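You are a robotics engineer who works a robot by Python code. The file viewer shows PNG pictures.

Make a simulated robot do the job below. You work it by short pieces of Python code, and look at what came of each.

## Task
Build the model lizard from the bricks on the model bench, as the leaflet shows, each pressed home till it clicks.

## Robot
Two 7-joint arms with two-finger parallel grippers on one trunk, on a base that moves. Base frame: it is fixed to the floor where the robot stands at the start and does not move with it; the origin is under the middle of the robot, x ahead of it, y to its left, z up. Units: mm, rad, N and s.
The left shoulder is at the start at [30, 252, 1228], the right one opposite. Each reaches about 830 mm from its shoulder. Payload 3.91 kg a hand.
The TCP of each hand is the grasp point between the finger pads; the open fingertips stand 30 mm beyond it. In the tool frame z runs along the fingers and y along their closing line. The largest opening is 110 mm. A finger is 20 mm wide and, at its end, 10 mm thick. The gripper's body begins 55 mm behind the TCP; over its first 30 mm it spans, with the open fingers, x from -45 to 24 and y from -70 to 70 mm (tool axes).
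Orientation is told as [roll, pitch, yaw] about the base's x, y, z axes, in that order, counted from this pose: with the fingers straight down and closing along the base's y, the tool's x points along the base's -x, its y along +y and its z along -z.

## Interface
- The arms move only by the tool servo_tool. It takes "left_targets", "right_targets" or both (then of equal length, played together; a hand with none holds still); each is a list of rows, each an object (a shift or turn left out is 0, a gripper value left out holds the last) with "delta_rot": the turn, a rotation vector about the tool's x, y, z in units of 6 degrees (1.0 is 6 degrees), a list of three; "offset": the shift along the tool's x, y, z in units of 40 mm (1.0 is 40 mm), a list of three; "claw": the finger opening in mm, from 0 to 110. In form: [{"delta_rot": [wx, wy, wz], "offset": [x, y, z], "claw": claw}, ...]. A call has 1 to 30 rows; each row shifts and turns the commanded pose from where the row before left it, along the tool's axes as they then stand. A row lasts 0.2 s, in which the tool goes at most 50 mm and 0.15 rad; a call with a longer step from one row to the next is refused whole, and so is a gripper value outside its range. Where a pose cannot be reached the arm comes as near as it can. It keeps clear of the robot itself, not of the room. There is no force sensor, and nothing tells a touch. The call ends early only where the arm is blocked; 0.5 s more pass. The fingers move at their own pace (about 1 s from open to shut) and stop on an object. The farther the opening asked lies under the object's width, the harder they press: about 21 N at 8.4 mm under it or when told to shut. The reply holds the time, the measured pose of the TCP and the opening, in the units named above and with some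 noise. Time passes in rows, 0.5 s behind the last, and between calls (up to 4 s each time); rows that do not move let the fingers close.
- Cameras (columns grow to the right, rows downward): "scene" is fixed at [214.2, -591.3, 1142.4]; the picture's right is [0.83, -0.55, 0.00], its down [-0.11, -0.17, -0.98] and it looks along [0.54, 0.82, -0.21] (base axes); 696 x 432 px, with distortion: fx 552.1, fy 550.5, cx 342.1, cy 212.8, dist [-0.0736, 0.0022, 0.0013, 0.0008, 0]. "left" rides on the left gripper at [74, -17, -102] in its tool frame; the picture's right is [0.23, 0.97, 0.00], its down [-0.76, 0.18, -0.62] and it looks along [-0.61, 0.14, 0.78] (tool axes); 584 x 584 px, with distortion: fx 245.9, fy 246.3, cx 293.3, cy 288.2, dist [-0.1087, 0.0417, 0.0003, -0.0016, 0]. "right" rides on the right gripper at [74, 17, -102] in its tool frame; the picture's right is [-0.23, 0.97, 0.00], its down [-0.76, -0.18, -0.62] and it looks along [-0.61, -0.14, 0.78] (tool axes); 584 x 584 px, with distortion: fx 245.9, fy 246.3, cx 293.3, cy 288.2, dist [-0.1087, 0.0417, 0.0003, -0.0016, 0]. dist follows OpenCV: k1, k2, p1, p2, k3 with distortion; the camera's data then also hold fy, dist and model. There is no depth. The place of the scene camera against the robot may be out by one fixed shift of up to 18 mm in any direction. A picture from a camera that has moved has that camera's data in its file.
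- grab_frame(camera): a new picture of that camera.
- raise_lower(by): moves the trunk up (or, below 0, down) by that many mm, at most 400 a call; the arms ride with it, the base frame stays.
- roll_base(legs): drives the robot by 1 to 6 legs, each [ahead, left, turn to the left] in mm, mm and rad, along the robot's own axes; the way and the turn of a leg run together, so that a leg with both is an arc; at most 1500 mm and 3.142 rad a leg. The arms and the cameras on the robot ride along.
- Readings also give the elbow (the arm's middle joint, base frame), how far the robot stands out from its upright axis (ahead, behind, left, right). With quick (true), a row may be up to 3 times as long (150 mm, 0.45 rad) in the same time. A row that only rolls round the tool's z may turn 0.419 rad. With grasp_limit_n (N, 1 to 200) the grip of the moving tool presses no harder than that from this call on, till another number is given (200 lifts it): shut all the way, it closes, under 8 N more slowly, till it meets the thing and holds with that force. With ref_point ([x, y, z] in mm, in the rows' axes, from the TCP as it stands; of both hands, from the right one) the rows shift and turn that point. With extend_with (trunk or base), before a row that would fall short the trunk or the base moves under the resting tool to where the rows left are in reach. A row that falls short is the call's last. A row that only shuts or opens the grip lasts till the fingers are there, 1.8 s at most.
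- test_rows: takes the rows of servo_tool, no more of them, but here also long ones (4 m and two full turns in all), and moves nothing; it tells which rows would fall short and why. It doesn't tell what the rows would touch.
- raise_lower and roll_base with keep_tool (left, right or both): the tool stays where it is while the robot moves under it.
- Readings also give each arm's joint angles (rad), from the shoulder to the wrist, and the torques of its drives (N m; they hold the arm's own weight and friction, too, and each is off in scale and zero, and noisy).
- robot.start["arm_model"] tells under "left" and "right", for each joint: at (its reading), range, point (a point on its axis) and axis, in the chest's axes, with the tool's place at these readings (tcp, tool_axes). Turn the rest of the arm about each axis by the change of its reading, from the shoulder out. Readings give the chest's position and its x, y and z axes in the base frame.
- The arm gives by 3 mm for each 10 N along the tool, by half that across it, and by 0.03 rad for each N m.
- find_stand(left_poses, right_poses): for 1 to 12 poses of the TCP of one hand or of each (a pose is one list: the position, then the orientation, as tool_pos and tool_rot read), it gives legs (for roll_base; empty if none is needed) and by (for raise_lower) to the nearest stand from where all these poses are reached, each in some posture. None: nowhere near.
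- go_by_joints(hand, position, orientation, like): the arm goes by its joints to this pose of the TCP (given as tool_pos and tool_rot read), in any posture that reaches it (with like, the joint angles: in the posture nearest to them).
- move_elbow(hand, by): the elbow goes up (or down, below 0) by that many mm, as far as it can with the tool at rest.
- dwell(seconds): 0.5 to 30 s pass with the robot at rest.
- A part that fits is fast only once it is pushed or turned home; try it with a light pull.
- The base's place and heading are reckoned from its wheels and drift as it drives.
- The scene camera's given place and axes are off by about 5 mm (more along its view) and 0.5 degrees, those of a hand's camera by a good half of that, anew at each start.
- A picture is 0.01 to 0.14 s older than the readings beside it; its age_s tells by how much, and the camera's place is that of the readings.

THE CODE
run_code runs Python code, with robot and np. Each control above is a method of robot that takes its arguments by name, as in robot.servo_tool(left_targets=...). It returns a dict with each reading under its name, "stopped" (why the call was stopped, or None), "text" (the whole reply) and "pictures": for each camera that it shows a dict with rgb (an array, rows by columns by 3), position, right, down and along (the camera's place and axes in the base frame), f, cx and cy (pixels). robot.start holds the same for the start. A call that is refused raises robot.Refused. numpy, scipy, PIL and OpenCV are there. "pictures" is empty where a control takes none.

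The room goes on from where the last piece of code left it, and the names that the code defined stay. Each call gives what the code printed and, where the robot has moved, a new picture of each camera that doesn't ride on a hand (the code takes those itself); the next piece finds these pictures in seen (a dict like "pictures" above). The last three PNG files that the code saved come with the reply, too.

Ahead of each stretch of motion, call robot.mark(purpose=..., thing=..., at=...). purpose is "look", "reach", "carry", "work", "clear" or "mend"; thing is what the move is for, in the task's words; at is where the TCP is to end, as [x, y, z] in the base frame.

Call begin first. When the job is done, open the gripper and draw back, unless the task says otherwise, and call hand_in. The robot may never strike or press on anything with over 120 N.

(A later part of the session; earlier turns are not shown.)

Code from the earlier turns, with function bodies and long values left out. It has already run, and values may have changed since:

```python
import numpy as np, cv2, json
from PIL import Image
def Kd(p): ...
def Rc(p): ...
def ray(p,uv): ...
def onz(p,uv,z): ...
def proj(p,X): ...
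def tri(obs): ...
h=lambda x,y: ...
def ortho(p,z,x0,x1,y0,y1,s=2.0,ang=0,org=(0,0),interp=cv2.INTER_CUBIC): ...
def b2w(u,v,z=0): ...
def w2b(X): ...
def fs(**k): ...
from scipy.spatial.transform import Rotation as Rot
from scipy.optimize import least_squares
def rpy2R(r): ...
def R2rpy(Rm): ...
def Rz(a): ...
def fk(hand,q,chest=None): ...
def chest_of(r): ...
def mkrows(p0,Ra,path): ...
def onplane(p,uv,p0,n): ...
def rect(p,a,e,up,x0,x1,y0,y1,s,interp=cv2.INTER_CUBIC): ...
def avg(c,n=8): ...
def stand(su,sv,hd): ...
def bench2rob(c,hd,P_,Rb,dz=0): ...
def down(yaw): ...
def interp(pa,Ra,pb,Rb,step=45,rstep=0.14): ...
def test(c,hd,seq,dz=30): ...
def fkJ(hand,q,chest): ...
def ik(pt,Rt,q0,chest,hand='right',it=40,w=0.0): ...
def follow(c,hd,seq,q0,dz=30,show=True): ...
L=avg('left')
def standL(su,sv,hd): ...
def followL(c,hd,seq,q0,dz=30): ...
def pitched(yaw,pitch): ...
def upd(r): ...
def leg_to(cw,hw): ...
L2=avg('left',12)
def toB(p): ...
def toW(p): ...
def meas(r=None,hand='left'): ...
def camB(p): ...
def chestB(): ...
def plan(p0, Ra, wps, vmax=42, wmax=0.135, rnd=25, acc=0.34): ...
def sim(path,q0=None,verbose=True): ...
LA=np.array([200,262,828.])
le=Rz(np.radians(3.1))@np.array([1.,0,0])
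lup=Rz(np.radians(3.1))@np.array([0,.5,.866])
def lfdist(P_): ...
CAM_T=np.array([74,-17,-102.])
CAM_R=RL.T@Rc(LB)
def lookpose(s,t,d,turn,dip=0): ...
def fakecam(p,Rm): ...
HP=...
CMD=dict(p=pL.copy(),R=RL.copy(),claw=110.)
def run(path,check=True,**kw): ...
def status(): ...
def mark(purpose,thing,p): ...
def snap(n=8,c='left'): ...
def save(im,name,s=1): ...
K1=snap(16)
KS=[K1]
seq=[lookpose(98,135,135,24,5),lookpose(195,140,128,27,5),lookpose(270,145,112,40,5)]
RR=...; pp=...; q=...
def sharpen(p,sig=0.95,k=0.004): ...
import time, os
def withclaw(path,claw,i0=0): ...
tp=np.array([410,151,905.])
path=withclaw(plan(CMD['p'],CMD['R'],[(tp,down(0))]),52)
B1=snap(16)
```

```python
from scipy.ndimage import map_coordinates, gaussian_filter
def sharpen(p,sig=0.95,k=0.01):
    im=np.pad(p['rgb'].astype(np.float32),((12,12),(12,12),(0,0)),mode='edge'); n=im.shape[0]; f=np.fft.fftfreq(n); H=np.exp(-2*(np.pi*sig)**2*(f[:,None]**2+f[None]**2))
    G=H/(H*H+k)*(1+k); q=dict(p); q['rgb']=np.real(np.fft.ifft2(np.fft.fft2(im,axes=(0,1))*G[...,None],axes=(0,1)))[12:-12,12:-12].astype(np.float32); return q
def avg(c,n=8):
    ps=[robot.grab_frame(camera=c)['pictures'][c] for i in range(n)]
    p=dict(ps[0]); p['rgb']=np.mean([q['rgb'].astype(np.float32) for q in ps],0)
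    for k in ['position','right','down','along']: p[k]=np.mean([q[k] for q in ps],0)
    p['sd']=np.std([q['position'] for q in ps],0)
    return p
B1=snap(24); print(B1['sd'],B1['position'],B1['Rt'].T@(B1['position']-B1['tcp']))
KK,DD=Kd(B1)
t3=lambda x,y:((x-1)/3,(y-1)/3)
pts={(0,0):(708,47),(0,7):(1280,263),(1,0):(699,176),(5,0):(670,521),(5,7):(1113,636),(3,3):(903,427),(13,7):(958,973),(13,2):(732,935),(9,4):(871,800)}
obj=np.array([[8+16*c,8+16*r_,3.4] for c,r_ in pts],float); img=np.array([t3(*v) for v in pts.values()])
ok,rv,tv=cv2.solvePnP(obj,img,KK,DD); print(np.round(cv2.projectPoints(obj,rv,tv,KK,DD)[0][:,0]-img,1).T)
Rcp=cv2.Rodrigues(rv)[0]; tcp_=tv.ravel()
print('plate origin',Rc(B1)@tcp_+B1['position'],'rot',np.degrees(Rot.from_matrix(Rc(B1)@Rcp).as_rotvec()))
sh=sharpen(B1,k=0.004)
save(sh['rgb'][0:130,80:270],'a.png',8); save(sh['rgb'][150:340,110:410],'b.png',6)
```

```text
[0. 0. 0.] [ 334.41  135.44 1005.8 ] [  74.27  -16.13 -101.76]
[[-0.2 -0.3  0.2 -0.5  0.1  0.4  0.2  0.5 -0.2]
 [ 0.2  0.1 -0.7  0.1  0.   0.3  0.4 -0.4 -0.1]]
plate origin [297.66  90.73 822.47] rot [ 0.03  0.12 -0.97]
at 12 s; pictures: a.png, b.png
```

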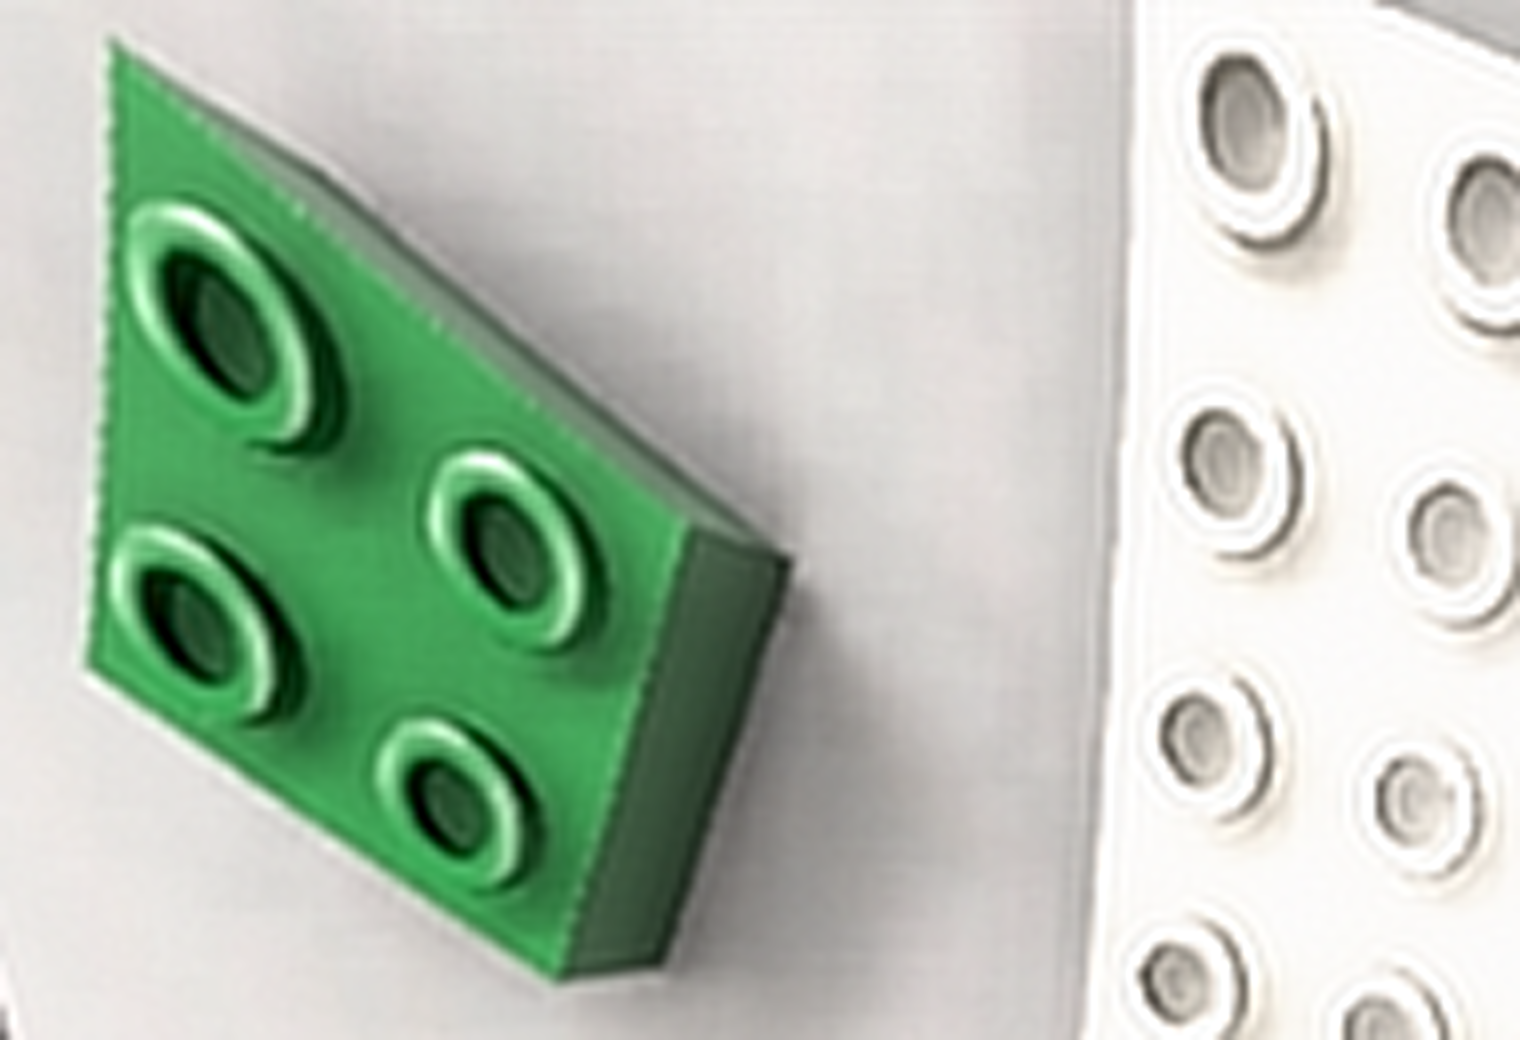

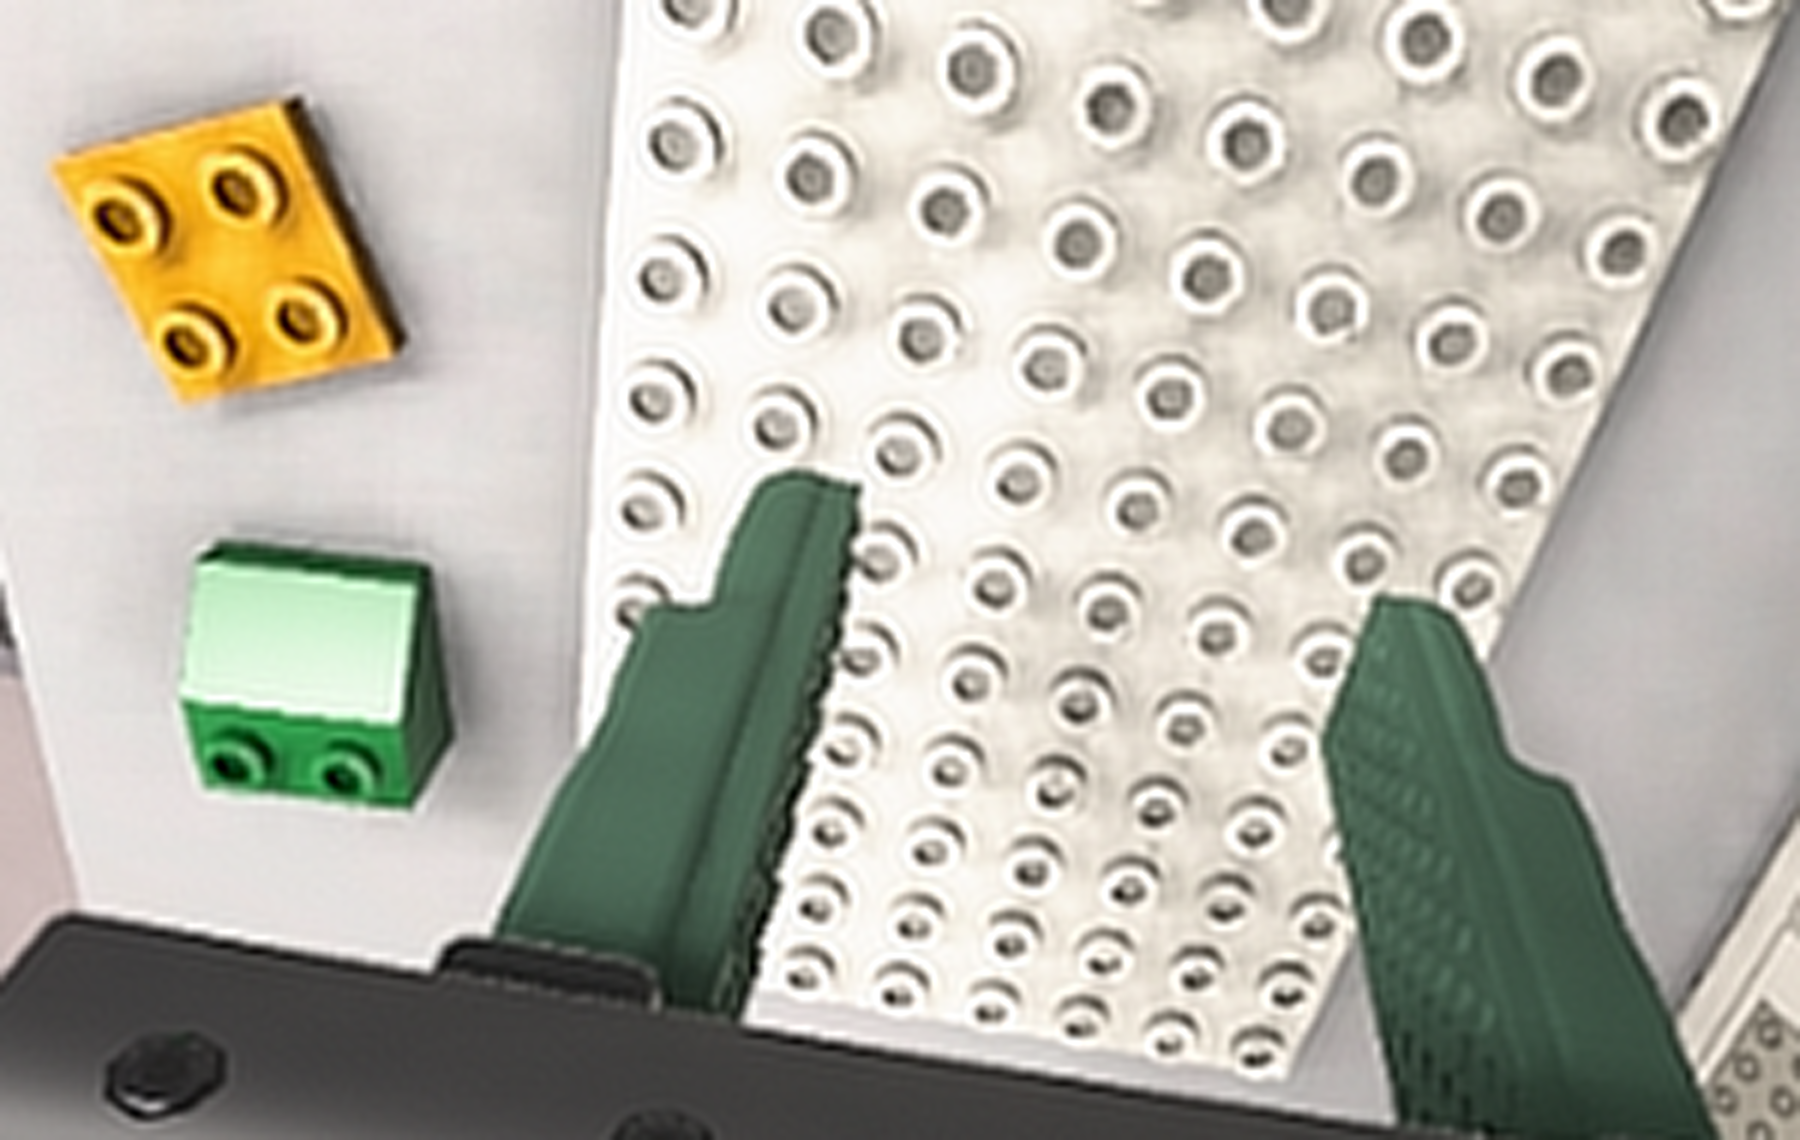

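```python
src=r'''
G=dict(P=16.0,hp=6.4,hs=3.4,ri=2.7,ro=4.8,gap=0.1,lip=3.4,hb=6.4)
def T4(Rm=np.eye(3),t=(0,0,0)):
    T=np.eye(4);T[:3,:3]=Rm;T[:3,3]=t;return T
def inv(T): return T4(T[:3,:3].T,-T[:3,:3].T@T[:3,3])
def ap(T,X): return np.asarray(X,float)@T[:3,:3].T+T[:3,3]
def Tv(x): return T4(cv2.Rodrigues(np.array(x[3:6],float))[0],x[:3])
def vT(T): return np.r_[T[:3,3],cv2.Rodrigues(T[:3,:3].copy())[0].ravel()]
def pcam(c):
    d=DD;x=c[:,0]/c[:,2]; y=c[:,1]/c[:,2]; r2=x*x+y*y; k=1+d[0]*r2+d[1]*r2*r2
    return np.c_[KK[0,0]*(x*k+2*d[2]*x*y+d[3]*(r2+2*x*x))+KK[0,2],KK[1,1]*(y*k+d[2]*(r2+2*y*y)+2*d[3]*x*y)+KK[1,2]]
def boxH(lo,hi): return np.r_[np.eye(3),-np.eye(3)],np.r_[hi,-np.array(lo,float)]
def cylH(cx,cy,r,z0,z1,n=12):
    a=np.arange(n)*2*np.pi/n; N=np.c_[np.cos(a),np.sin(a),np.zeros(n)]
    return np.r_[N,[[0,0,1],[0,0,-1]]],np.r_[N[:,0]*cx+N[:,1]*cy+r,z1,-z0]
def model(kind,g=None):
    """origin: bottom centre (base: top corner). slope: studs at +x, slope falls to -x"""
    g=g or G; Pp=g['P']; X=[];Tn=[];ty=[];sol=[];ids=[]
    def line(a,b,t,n):
        a=np.array(a,float);b=np.array(b,float);d=(b-a)/np.linalg.norm(b-a)
        for s in np.linspace(0.09,0.91,n) if n>2 else [0.5]: X.append(a+(b-a)*s);Tn.append(d);ty.append(t);ids.append(-1)
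    def circ(cx,cy,r,z,t,n,i=-1):
        for a in np.arange(n)*2*np.pi/n: X.append([cx+r*np.cos(a),cy+r*np.sin(a),z]);Tn.append([-np.sin(a),np.cos(a),0]);ty.append(t);ids.append(i)
    if kind=='base':
        studs=[(Pp*(c+.5),Pp*(r+.5)) for c in range(14) for r in range(8)];H=0
        cs=[(g['gap'],g['gap']),(14*Pp-g['gap'],g['gap']),(14*Pp-g['gap'],8*Pp-g['gap']),(g['gap'],8*Pp-g['gap'])]
        for i in range(4): line(cs[i]+(0,),cs[(i+1)%4]+(0,),4,30)
    elif kind=='round':
        H=3*g['hp'];studs=[(0,0)];r=Pp/2-g['gap']; circ(0,0,r,H,1,32); circ(0,0,r,0,2,32); sol.append(cylH(0,0,r-0.15,0,H,24))
    else:
        nx=int(kind[1]);H=g['hp']*(1 if kind[0]=='p' else 3);a=nx*Pp/2-g['gap'];b=Pp-g['gap']
        studs=[(Pp*(c+.5-nx/2),Pp*(r-.5)) for c in range(nx) for r in range(2)]
        N,d=boxH([-a,-b,0],[a,b,H])
        if kind[0]=='s':
            studs=[s for s in studs if s[0]>0]; prof=[(-a,0),(a,0),(a,H),(g.get('sx',0),H),(-a,g['lip'])]
            n=np.array([-(H-g['lip']),0,a+g.get('sx',0)]);n=n/np.linalg.norm(n);N=np.r_[N,[n]];d=np.r_[d,n@[-a,0,g['lip']]]
        else: prof=[(-a,0),(a,0),(a,H),(-a,H)]
        sol.append((N,d))
        for i,(x,z) in enumerate(prof):
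            x2,z2=prof[(i+1)%len(prof)]
            line((x,-b,z),(x,b,z),2 if z==0 else 1,14)
            nn=7*nx if z==z2 else (8 if kind[0]!='p' and abs(z-z2)>7 else 1)
            for y in(-b,b): line((x,y,z),(x2,y,z2),2 if z==z2==0 else (3 if x==x2 else 1),nn)
    for i,(x,y) in enumerate(studs):
        circ(x,y,g['ri'],H+g['hs'],0,12,i)
        if kind!='base': sol.append(cylH(x,y,g['ro'],H,H+g['hs']-0.01))
    return dict(X=np.array(X),T=np.array(Tn),ty=np.array(ty),sol=sol,id=np.array(ids),H=H,kind=kind)
def occluded(Xc,solids,eps=0.35):
    """Xc camera-frame points; solids [(N,d,Tcam_obj,grow)]"""
    occ=np.zeros(len(Xc),bool); dist=np.linalg.norm(Xc,axis=1); dirs=-Xc/dist[:,None]
    for N,d,T,grow in solids:
        Nc=N@T[:3,:3].T; dc=d+Nc@T[:3,3]+grow
        num=dc[None]-Xc@Nc.T; den=dirs@Nc.T
        with np.errstate(divide='ignore',invalid='ignore'): t=num/den
        t1=np.where(den>0,t,np.inf).min(1); t0=np.maximum(np.where(den<0,t,-np.inf).max(1),0)
        occ|=(np.minimum(t1,dist)-t0>eps)
    return occ
def fingers(w,grow=1.2):
    Ti=inv(TTC); out=[]
    for s in(-1,1):
        for lo,hi in [([-10,w/2,-60],[10,w/2+10,30]),([-10,w/2,-60],[10,w/2+18,8])]:
            lo=np.array(lo,float);hi=np.array(hi,float)
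            if s<0: lo[1],hi[1]=-hi[1],-lo[1]
            out.append(boxH(lo,hi)+(Ti,grow))
    return out
def inview(uv): return (uv[:,0]>5)&(uv[:,0]<578)&(uv[:,1]>5)&(uv[:,1]<296+(uv[:,0]-120)*0.148)
def measure(img,uv,nrm,ty,Rr):
    s=np.arange(-Rr-1,Rr+1.01,0.25); tg=np.c_[-nrm[:,1],nrm[:,0]]; prof=0
    for k in(-0.6,0,0.6):
        Q=(uv+k*tg)[:,None,:]+s[None,:,None]*nrm[:,None,:]
        prof=prof+np.stack([map_coordinates(img[c],[Q[...,1],Q[...,0]],order=3,prefilter=False,mode='nearest') for c in range(3)],-1)/3
    gr=(prof[:,2:]-prof[:,:-2])/0.5; s=s[1:-1]
    mag=np.linalg.norm(gr,axis=2); mag=np.where((ty==0)[:,None],np.maximum(gr.sum(2)/1.732,0),mag)
    pk=np.zeros_like(mag,bool); pk[:,1:-1]=(mag[:,1:-1]>=mag[:,:-2])&(mag[:,1:-1]>mag[:,2:])
    sc=np.where(pk,mag*np.exp(-0.5*(s/(0.6*Rr))**2),0); i=np.clip(sc.argmax(1),1,len(s)-2); r=np.arange(len(i))
    a,b,c=mag[r,i-1],mag[r,i],mag[r,i+1]; off=s[i]+0.25*0.5*(a-c)/np.minimum(a-2*b+c,-1e-6)
    return off,np.where(sc[r,i]>0,b,0)
from scipy.ndimage import spline_filter
def prep(p):
    if 'sp' not in p:
        p['sh']=sharpen(p,k=0.01)['rgb']; p['sp']=[spline_filter(p['sh'][...,c]) for c in range(3)]
    return p
def fit(p,scene,x0,prior=None,extra=(),radii=(4,3,2,1.5,1.3),types=(0,1,2,3),w=None,fing=True):
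    """scene(x)->[(model,Tcam_obj)], fitted to the picture's edges"""
    prep(p); x=np.array(x0,float); x0=x.copy(); w=p['w'] if w is None else w
    def pts(x):
        sc=scene(x); return np.vstack([ap(T,m['X']) for m,T in sc]),sc
    for Rr in radii:
        Xc,sc=pts(x); Tc=np.vstack([m['T']@T[:3,:3].T for m,T in sc]); ty=np.concatenate([m['ty'] for m,T in sc]); oi=np.concatenate([np.full(len(m['X']),i) for i,(m,T) in enumerate(sc)])
        ok=(Xc[:,2]>20)&(np.hypot(Xc[:,0],Xc[:,1])<2*Xc[:,2]); uv=pcam(Xc); ok&=inview(uv)&np.isin(ty,types); idx=np.where(ok)[0]
        sol=[s+(T,0) for m,T in sc for s in m['sol']]+[s+(T,1.0) for m,T in extra for s in m['sol']]+(fingers(w) if fing else [])
        idx=idx[~occluded(Xc[idx],sol)]
        rim=idx[ty[idx]==0]
        if len(rim):   # rims keep clear of other bodies
            big=[m['sol'][0]+(T,1.2) for m,T in sc if m['sol']]; bo=[i for i,(m,T) in enumerate(sc) if m['sol']]; bad=np.zeros(len(rim),bool)
            for b_,i in zip(big,bo): bad|=occluded(Xc[rim],[b_])&(oi[rim]!=i)
            idx=np.setdiff1d(idx,rim[bad])
        tg=pcam(Xc[idx]+0.2*Tc[idx])-uv[idx]; tg/=np.linalg.norm(tg,axis=1)[:,None]; nrm=np.c_[-tg[:,1],tg[:,0]]
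        out=pcam(Xc[idx]+0.2*np.cross(Tc[idx],np.array([sc[i][1][:3,2] for i in oi[idx]])))-uv[idx]
        nrm*=np.where((out*nrm).sum(1)<0,-1,1)[:,None]
        off,mag=measure(p['sp'],uv[idx],nrm,ty[idx],Rr); tgt=uv[idx]+off[:,None]*nrm
        wt=np.clip((mag-6)/30,0,1); wt[ty[idx]==2]*=0.7
        def res(y):
            r=((pcam(pts(y)[0][idx])-tgt)*nrm).sum(1); return r
        for it in range(4):
            r=res(x); J=np.stack([(res(x+np.eye(len(x))[k]*1e-4)-r)/1e-4 for k in range(len(x))],1)
            W=wt/(1+(r/(0.22*Rr))**2)/0.3**2; A=J.T@(J*W[:,None]); b=-J.T@(W*r)
            if prior is not None: pw=1/np.array(prior,float)**2; A=A+np.diag(pw); b=b-pw*(x-x0)
            x=x+np.linalg.solve(A+1e-9*np.eye(len(x)),b)
    r=res(x); good=wt>0.2
    return x,dict(uv=pcam(pts(x)[0][idx]),tgt=tgt,r=r,wt=wt,ty=ty[idx],oi=oi[idx],nrm=nrm,idx=idx,n=int(good.sum()),mad=float(np.median(np.abs(r[good]))) if good.any() else 9,sd=np.sqrt(np.diag(np.linalg.inv(A))))
def show(p,infos,name,box=None,s=None,pad=25):
    uv=np.vstack([i['uv'] for i in infos])
    if box is None: box=(max(0,int(uv[:,0].min())-pad),max(0,int(uv[:,1].min())-pad),min(584,int(uv[:,0].max())+pad),min(584,int(uv[:,1].max())+pad))
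    x0,y0,x1,y1=box; s=s or max(2,min(9,int(min(1100/(x1-x0),800/(y1-y0)))))
    im=cv2.resize(np.clip(prep(p)['sh'][y0:y1,x0:x1],0,255).astype(np.uint8),None,fx=s,fy=s,interpolation=cv2.INTER_CUBIC)
    for i in infos:
        for u,w_,r in zip(i['uv'],i['wt'],i['r']):
            cv2.circle(im,(int(((u[0]-x0+.5)*s-.5)*16),int(((u[1]-y0+.5)*s-.5)*16)),20,(255,0,255) if (w_>0.2 and abs(r)<0.6) else (0,255,255),-1,cv2.LINE_AA,4)
    if name: Image.fromarray(im).save(name)
    return im
'''
exec(src)
TTC=T4(CAM_R,CAM_T)
M={k:model(k) for k in['base','p2','p3','p4','b2','b4','s2','round']}
t0=time.time()
Tcp=T4(Rcp,tcp_)
x,inf=fit(B1,lambda x:[(model('base',dict(G,ri=x[6])),Tcp@Tv(x))],[0]*6+[2.7]); print(x,inf['n'],inf['mad'],inf['sd'],time.time()-t0)
Tcp=Tcp@Tv(x); G['ri']=x[6]
Twc=T4(Rc(B1),B1['position']); print(vT(Twc@Tcp)*[1,1,1,1e3,1e3,1e3])
im=show(B1,[inf],None,s=4)
for u,n,r,w_ in zip(inf['uv'],inf['nrm'],inf['r'],inf['wt']): pass
Image.fromarray(im).save('a.png')
# per-stud residual shifts
ids=M['base']['id'][inf['idx']]; E=np.full((14,8,2),np.nan)
for i in np.unique(ids):
    k=(ids==i)&(inf['wt']>0.1)
    if k.sum()>=9: E[i//8,i%8]=np.linalg.lstsq(np.c_[inf['nrm'][k],np.ones(k.sum())],inf['r'][k],rcond=None)[0][:2]
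print(E[...,0].T); print(E[...,1].T)
```

```text
[ 0.04 -0.14  0.79 -0.   -0.01 -0.    2.83] 1109 0.12587801188611952 [0.02 0.02 0.08 0.   0.   0.   0.01] 4.019412517547607
[297.7   90.59 823.25  -2.23  -5.97 -17.1 ]
[[-0.02 -0.02  0.34 -0.08 -0.18 -0.19 -0.13 -0.11   nan   nan   nan   nan   nan   nan]
 [-0.05  0.27 -0.05 -0.27 -0.02  0.06 -0.04   nan   nan   nan   nan   nan   nan   nan]
 [ 0.08 -0.09  0.11 -0.07 -0.01  0.04 -0.1   0.04  0.12 -0.09  0.23  0.06  0.07  0.21]
 [-0.05 -0.17 -0.06  0.05  0.03 -0.13  0.05  0.1  -0.1   0.07  0.12  0.17  0.03  0.13]
 [-0.1  -0.04  0.01  0.02 -0.23 -0.13  0.04  0.02  0.04  0.08  0.07 -0.02  0.01   nan]
 [-0.05 -0.16  0.   -0.02  0.1  -0.03  0.01 -0.08  0.12  0.09  0.05  0.09 -0.09   nan]
 [ 0.02 -0.07 -0.13 -0.04  0.03 -0.03  0.01   nan   nan  0.02  0.18 -0.06  0.04   nan]
 [ 0.02  0.02  0.13 -0.16  0.05 -0.12 -0.02   nan   nan   nan   nan -0.05 -0.01   nan]]
[[-0.15 -0.18 -0.02 -0.12 -0.06  0.04  0.01 -0.04   nan   nan   nan   nan   nan   nan]
 [-0.26  0.08  0.11 -0.2  -0.06  0.    0.14   nan   nan   nan   nan   nan   nan   nan]
 [-0.02  0.16  0.18  0.    0.16  0.06  0.01  0.07  0.02 -0.03  0.01  0.01 -0.12 -0.17]
 [-0.06 -0.04 -0.04  0.03 -0.16  0.02  0.11 -0.   -0.07 -0.03  0.07  0.06 -0.1  -0.6 ]
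 [ 0.05 -0.04 -0.   -0.08  0.02 -0.07  0.17  0.07  0.07  0.04  0.   -0.18 -0.21   nan]
 [-0.01  0.09  0.04 -0.04  0.06  0.09  0.09  0.07  0.02 -0.02  0.07 -0.04 -0.08   nan]
 [-0.08 -0.07  0.02 -0.    0.07 -0.01 -0.02   nan   nan -0.05  0.08 -0.05 -0.15   nan]
 [-0.01 -0.04 -0.23 -0.02  0.12  0.09 -0.03   nan   nan   nan   nan  0.04 -0.54   nan]]
at 12 s; pictures: a.png
```

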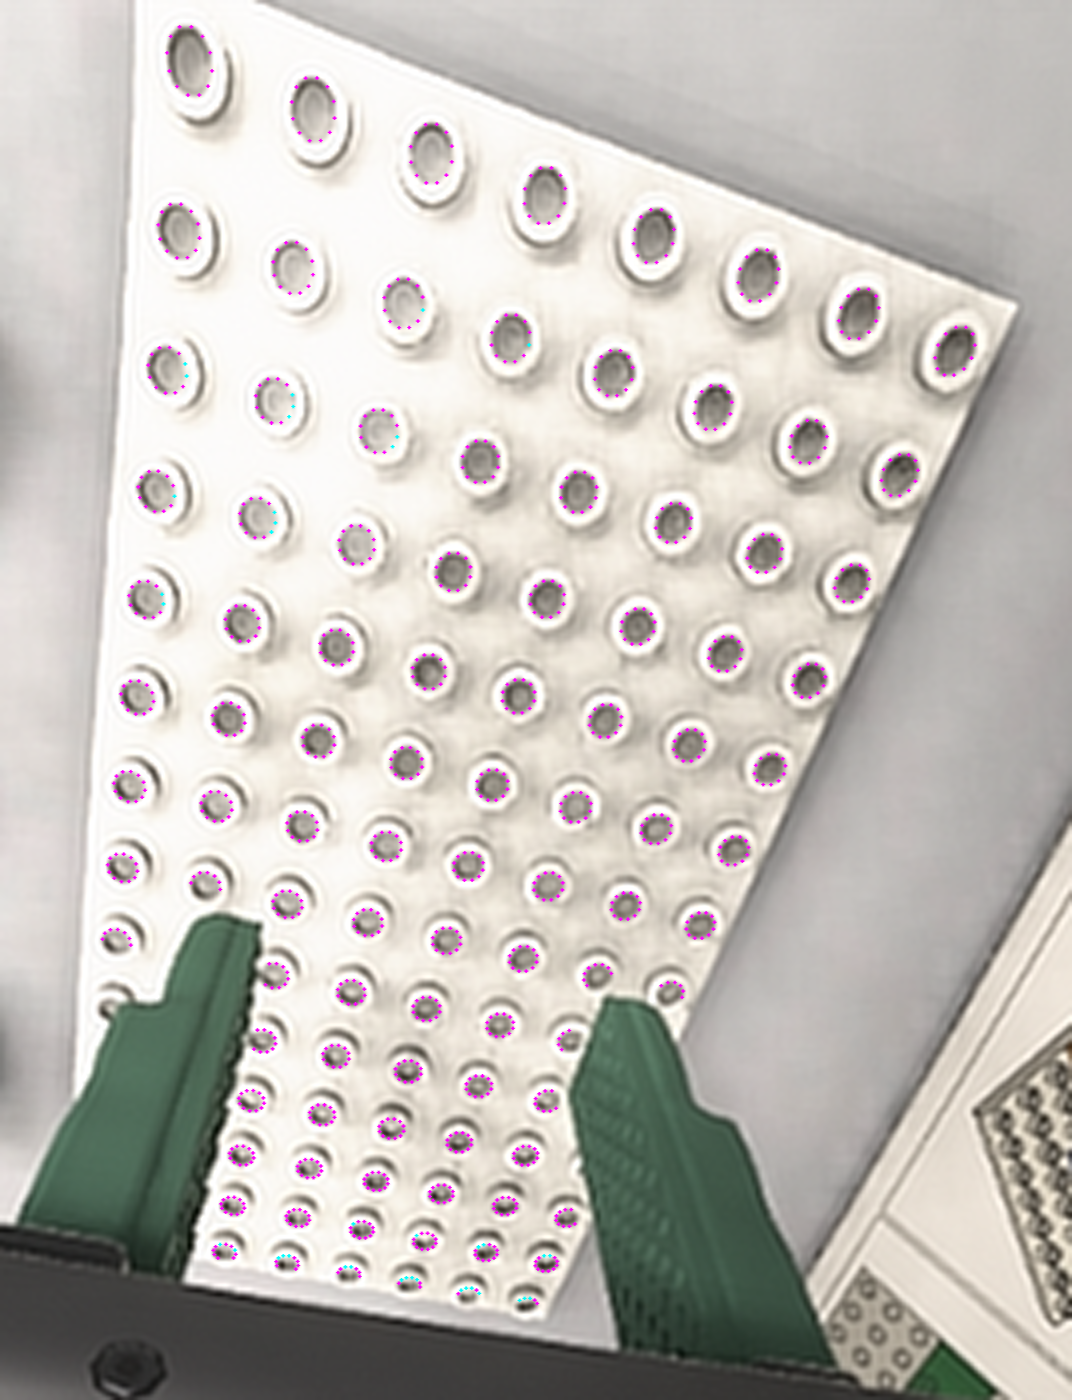

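```python
def Txy(x,y,z,yaw): return T4(Rz(yaw),[x,y,z])
def camfrom(Tcp_):
    q=dict(B1);Ti=inv(Tcp_);q['position']=Ti[:3,3];q['right'],q['down'],q['along']=Ti[:3,:3].T;return q
cp=camfrom(Tcp)
def init2(cam,studs,z,k=(0,1)):
    X=onz(cam,studs,z); d=X[k[1]]-X[k[0]]; return X[:,:2].mean(0),np.arctan2(d[1],d[0]),np.linalg.norm(d)
g_=init2(cp,[t3(*v) for v in[(322,121),(316,234),(432,203),(410,300)]],-6.4+19.2+3.4)
y_=init2(cp,[t3(*v) for v in[(390,557),(426,622),(452,543),(483,607)]],3.4)
s_=init2(cp,[t3(*v) for v in[(449,833),(503,836)]],16.2)
print(g_,y_,s_)
sy=s_[1]-np.pi/2; sc_=s_[0]-8*np.array([np.cos(sy),np.sin(sy)])
def scene(x):
    g=dict(G,hp=x[9],hs=x[10],gap=x[11],lip=x[13],sx=x[14]); zb=-x[12]; T=Tcp@T4(t=[0,0,3.4-x[10]])
    return [(model('b2',g),T@Txy(x[0],x[1],zb,x[2])),(model('p2',g),T@Txy(x[3],x[4],zb,x[5])),(model('s2',g),T@Txy(x[6],x[7],zb,x[8])),(model('base',g),T)]
x0=[*g_[0],g_[1],*y_[0],y_[1],*sc_,sy,6.4,3.4,0.1,6.4,3.4,0]
x,inf=fit(B1,scene,x0,radii=(5,4,3,2,1.5,1.3),types=(0,1,2,3,4),prior=[9,9,1]*3+[.5,1,.3,3,3,2]); print(x,inf['sd'],inf['mad'])
show(B1,[inf],'a.png',box=(80,0,260,300),s=5)
for k in range(4):
    for t in range(5):
        m=(inf['oi']==k)&(inf['ty']==t)&(inf['wt']>.2)
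        if m.any(): print(k,t,m.sum(),np.round(np.median(inf['r'][m]),2),np.round(np.median(abs(inf['r'][m])),2))
# fingers
im=cv2.resize(np.clip(B1['sh'][190:350,160:420],0,255).astype(np.uint8),None,fx=6,fy=6,interpolation=cv2.INTER_CUBIC)
def drawf(im,w,x0,y0,s):
  for sg in(-1,1):
    for a,b in [((10,w/2,30),(10,w/2,-50)),((-10,w/2,30),(-10,w/2,-50)),((10,w/2,30),(-10,w/2,30)),((10,w/2,30),(10,w/2+10,30)),((10,w/2+10,30),(10,w/2+10,5))]:
        uv=pcam(ap(inv(TTC),np.linspace(a,b,10)*[1,sg,1])); cv2.polylines(im,[(((uv-[x0,y0]+.5)*s-.5)).round().astype(np.int32)],False,(255,0,0),1)
drawf(im,51.9,160,190,6); save(im,'b.png')
```

```text
(array([ 44.93, -44.33]), np.float64(-0.3229384232714541), np.float64(15.585149337289897)) (array([114.52, -46.21]), np.float64(0.4423420439299807), np.float64(16.526766478422424)) (array([180.85, -36.21]), np.float64(1.7448989937735413), np.float64(15.77717262566438))
[ 45.38 -45.29  -0.36 115.64 -47.31   0.43 174.58 -38.43   0.1    6.19   4.12   0.25   6.79   0.1    0.32] [0.02 0.14 0.   0.13 0.15 0.   0.22 0.14 0.   0.04 0.07 0.02 0.3  0.19 0.12] 0.12849969889705265
0 0 48 -0.16 0.21
0 1 56 -0.0 0.09
0 2 28 0.07 0.09
0 3 24 -0.13 0.15
1 0 48 0.02 0.06
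1 1 56 -0.13 0.21
1 2 28 -0.63 0.63
1 3 3 -0.21 0.21
2 0 24 0.24 0.31
2 1 82 -0.02 0.13
2 2 28 -0.02 0.06
2 3 10 -0.24 0.24
3 0 1109 0.02 0.13
3 4 66 -0.07 0.11
at 12 s; pictures: a.png, b.png
```

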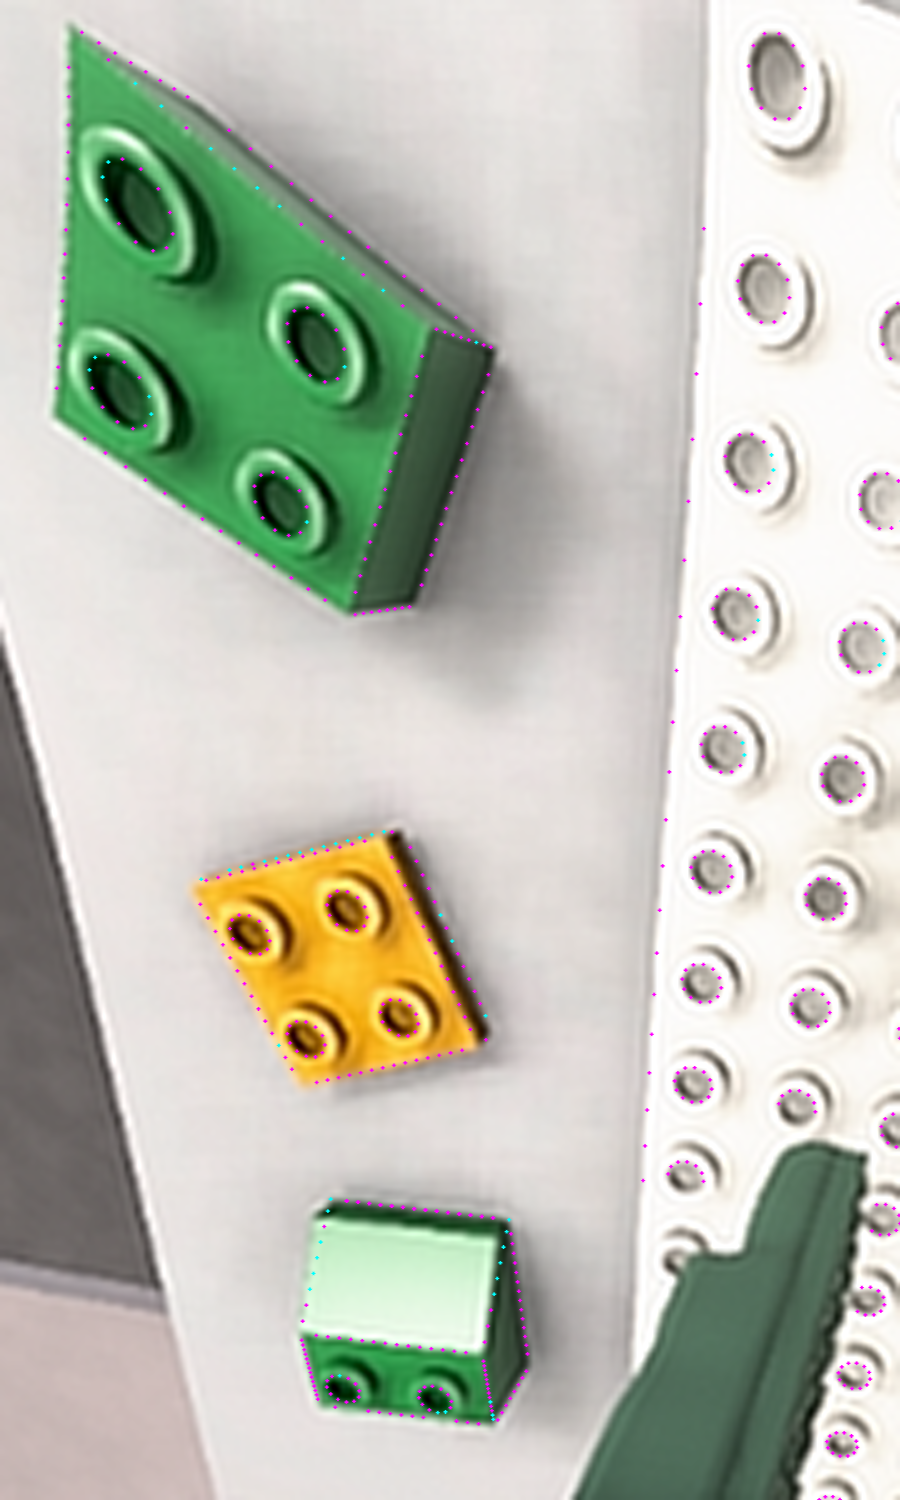

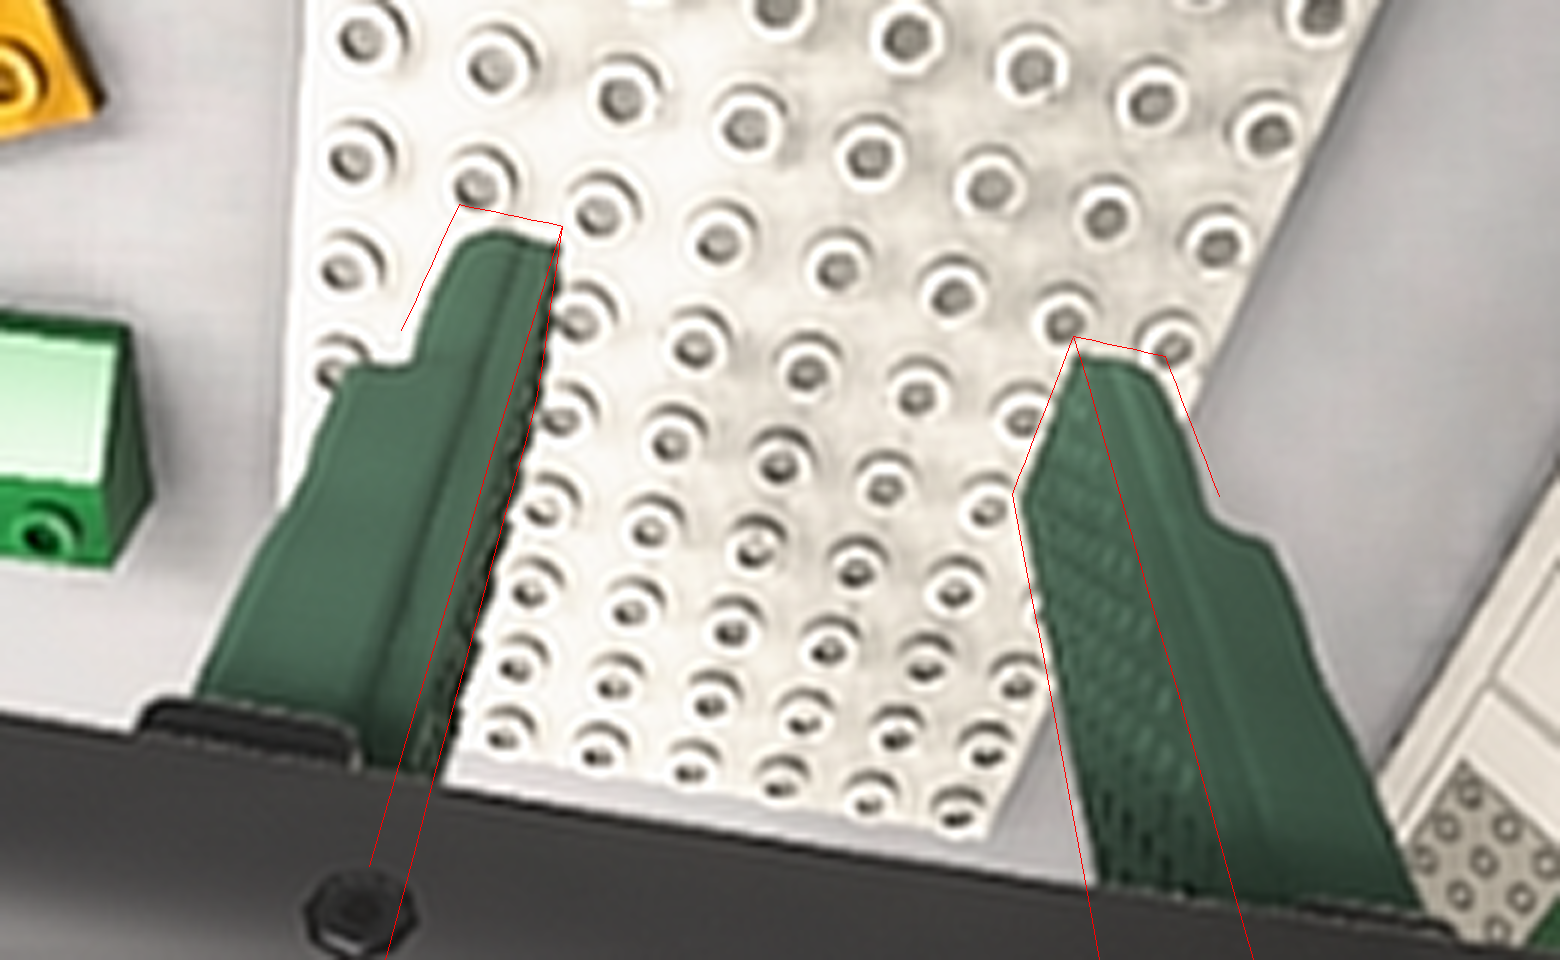

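```python
def crop(p,cx,cy,r=20,s=16):
    im=cv2.resize(np.clip(prep(p)['sh'][cy-r:cy+r,cx-r:cx+r],0,255).astype(np.uint8),None,fx=s,fy=s,interpolation=cv2.INTER_CUBIC)
    im=(255*(im/255.)**0.7).astype(np.uint8)
    for k in range(0,2*r,5):
        cv2.putText(im,str(cx-r+k),(k*s,10),0,0.4,(255,0,0),1); cv2.putText(im,str(cy-r+k),(0,k*s+12),0,0.4,(255,0,0),1)
        for j in range(0,2*r,5): cv2.circle(im,(k*s+s//2,j*s+s//2),1,(255,0,0),-1)
    return im
L2['w']=110.2
save(np.vstack([np.hstack([crop(L2,195,235),crop(L2,385,275)]),np.hstack([crop(B1,245,245),crop(B1,345,260)])]),'a.png')
for w in(110,52):
    print(pcam(ap(inv(TTC),[[10,-w/2,30],[-10,-w/2,30],[10,w/2,30],[-10,w/2,30]])))
```

```text
[[202.78 216.96]
 [202.28 247.18]
 [381.69 255.38]
 [368.88 280.17]]
[[253.19 227.17]
 [248.92 256.17]
 [338.52 245.54]
 [328.3  271.91]]
at 12 s; pictures: a.png
```

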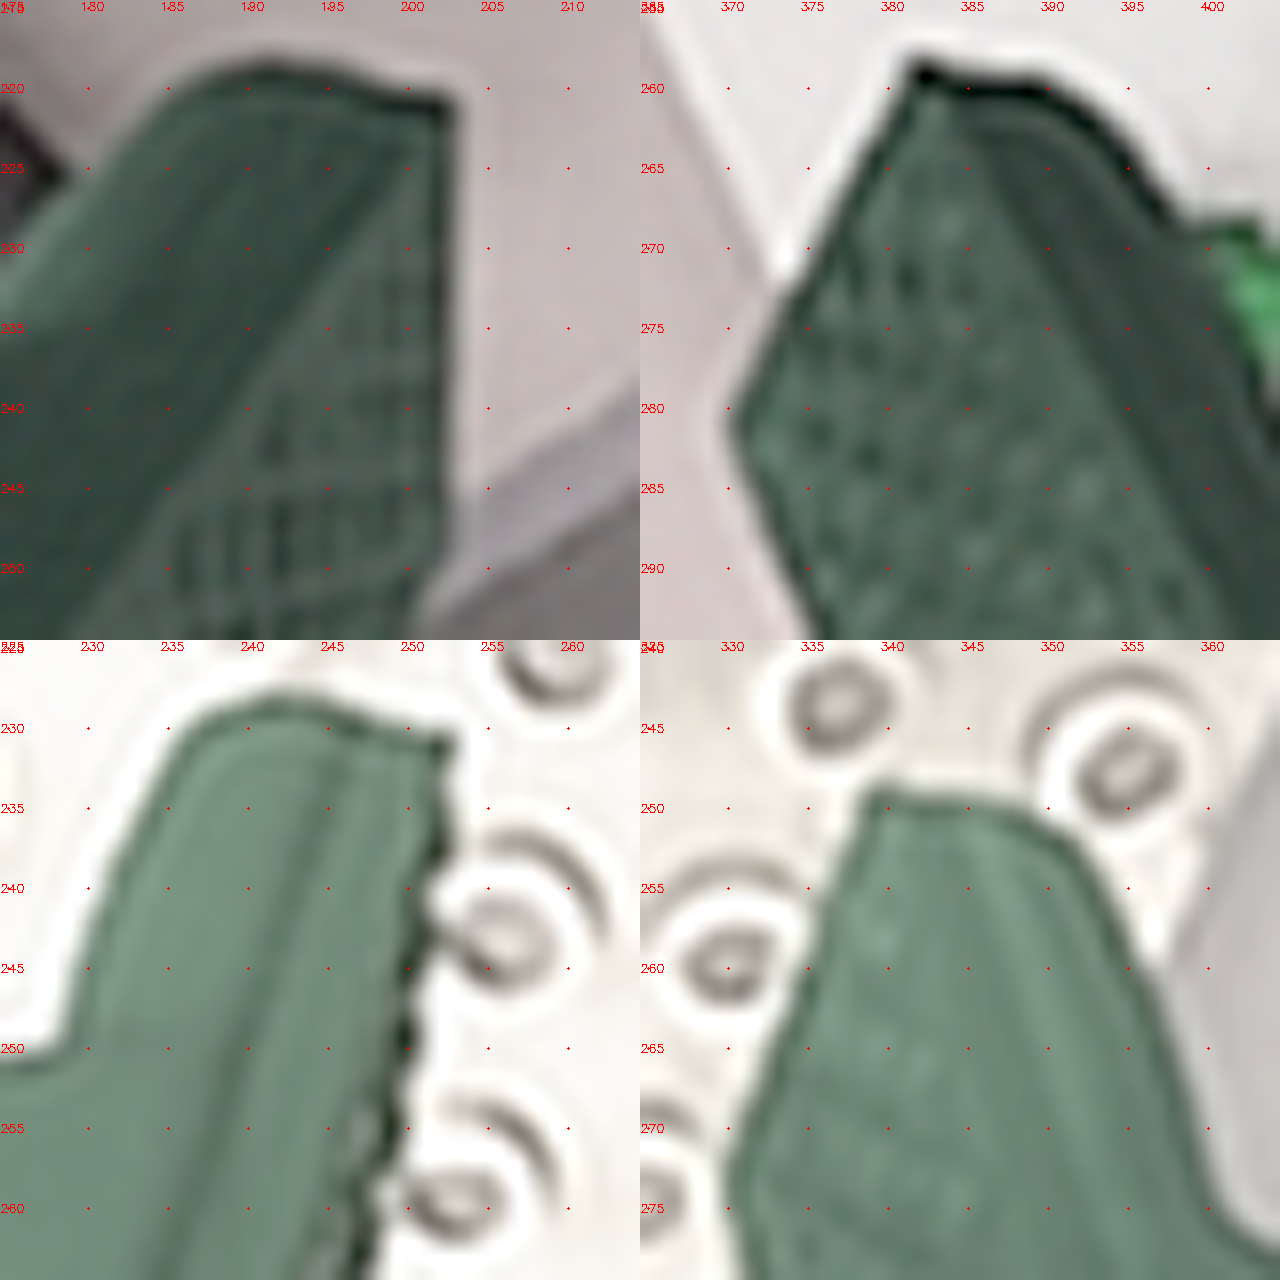

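```python
nomR=np.array([[0.23,0.97,0],[-0.76,0.18,-0.62],[-0.61,0.14,0.78]]).T
print(CAM_R, [ (k['Rt'].T@(k['position']-k['tcp'])).round(1) for k in KS+[B1]], [ (Rot.from_matrix(CAM_R.T@k['Rt'].T@Rc(k)).as_rotvec()*1e3).round(1) for k in KS+[B1]])
obs=[(110,-1,1,(203.4,220.3)),(110,1,1,(381.0,257.5)),(52,-1,1,(253.3,229.9)),(52,1,1,(338.6,247.7)),(110,-1,-1,(202.8,249.5)),(110,1,-1,(369.9,281.2)),(52,1,-1,(329.5,272.5))]
def rf(x):
    T=T4(CAM_R@cv2.Rodrigues(x[5:8].copy())[0],x[:3]); X=np.array([[sx*x[3],sy*(w/2+x[4]),30] for w,sy,sx,_ in obs])
    return np.r_[(pcam(ap(inv(T),X))-np.array([o[3] for o in obs])).ravel()/0.3,x[5:8]/0.005,x[4]/0.3]
s=least_squares(rf,[74,-17,-102,9,0,0,0,0]); print(s.x,s.x[5:8]*1e3,s.fun, np.sqrt(np.diag(np.linalg.inv(s.jac.T@s.jac))))
# loose bricks from the high picture
LB=camB(L2); LB['w']=110.2
ZT=823.25-0.7-6.4
o=ortho(LB,ZT+6,0,300,0,380,s=3.5)
for x in range(0,300,50):
    cv2.line(o,(int(x*3.5),0),(int(x*3.5),1400),(255,255,0),1); cv2.putText(o,str(x),(int(x*3.5)+2,12),0,0.45,(255,0,0),1)
for y in range(0,380,50):
    cv2.line(o,(0,int((380-y)*3.5)),(1600,int((380-y)*3.5)),(255,255,0),1); cv2.putText(o,str(y),(2,int((380-y)*3.5)-2),0,0.45,(255,0,0),1)
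save(o,'a.png')
L0=camB(L); o=ortho(L0,ZT+6,0,400,250,720,s=3)
for x in range(0,400,50):
    cv2.line(o,(int(x*3),0),(int(x*3),1500),(255,255,0),1); cv2.putText(o,str(x),(int(x*3)+2,12),0,0.45,(255,0,0),1)
for y in range(250,720,50):
    cv2.line(o,(0,int((720-y)*3)),(1600,int((720-y)*3)),(255,255,0),1); cv2.putText(o,str(y),(2,int((720-y)*3)-2),0,0.45,(255,0,0),1)
save(o,'b.png')
```

```text
[[ 0.23 -0.76 -0.61]
 [ 0.97  0.18  0.14]
 [ 0.   -0.62  0.78]] [array([  74. ,  -17.6, -102.4]), array([  74.9,  -16.6, -102.5]), array([  73.9,  -17. , -102.4]), array([  74.3,  -16.1, -101.8])] [array([1.4, 0.6, 4.1]), array([1.2, 1. , 3.7]), array([ 1.1, -0.2,  2.3]), array([ 2.5, -3. ,  1.5])]
[  75.08  -17.53 -102.33    9.59    0.2     0.     -0.      0.01] [ 2.1  -0.81  6.14] [-0.31  0.23  1.94 -0.72  0.1   0.83  0.34  0.57  0.5  -1.53 -1.31 -0.98 -1.37  1.51  0.42 -0.16  1.23  0.68] [0.72 0.68 0.67 0.09 0.18 0.   0.   0.  ]
at 12 s; pictures: a.png, b.png
```

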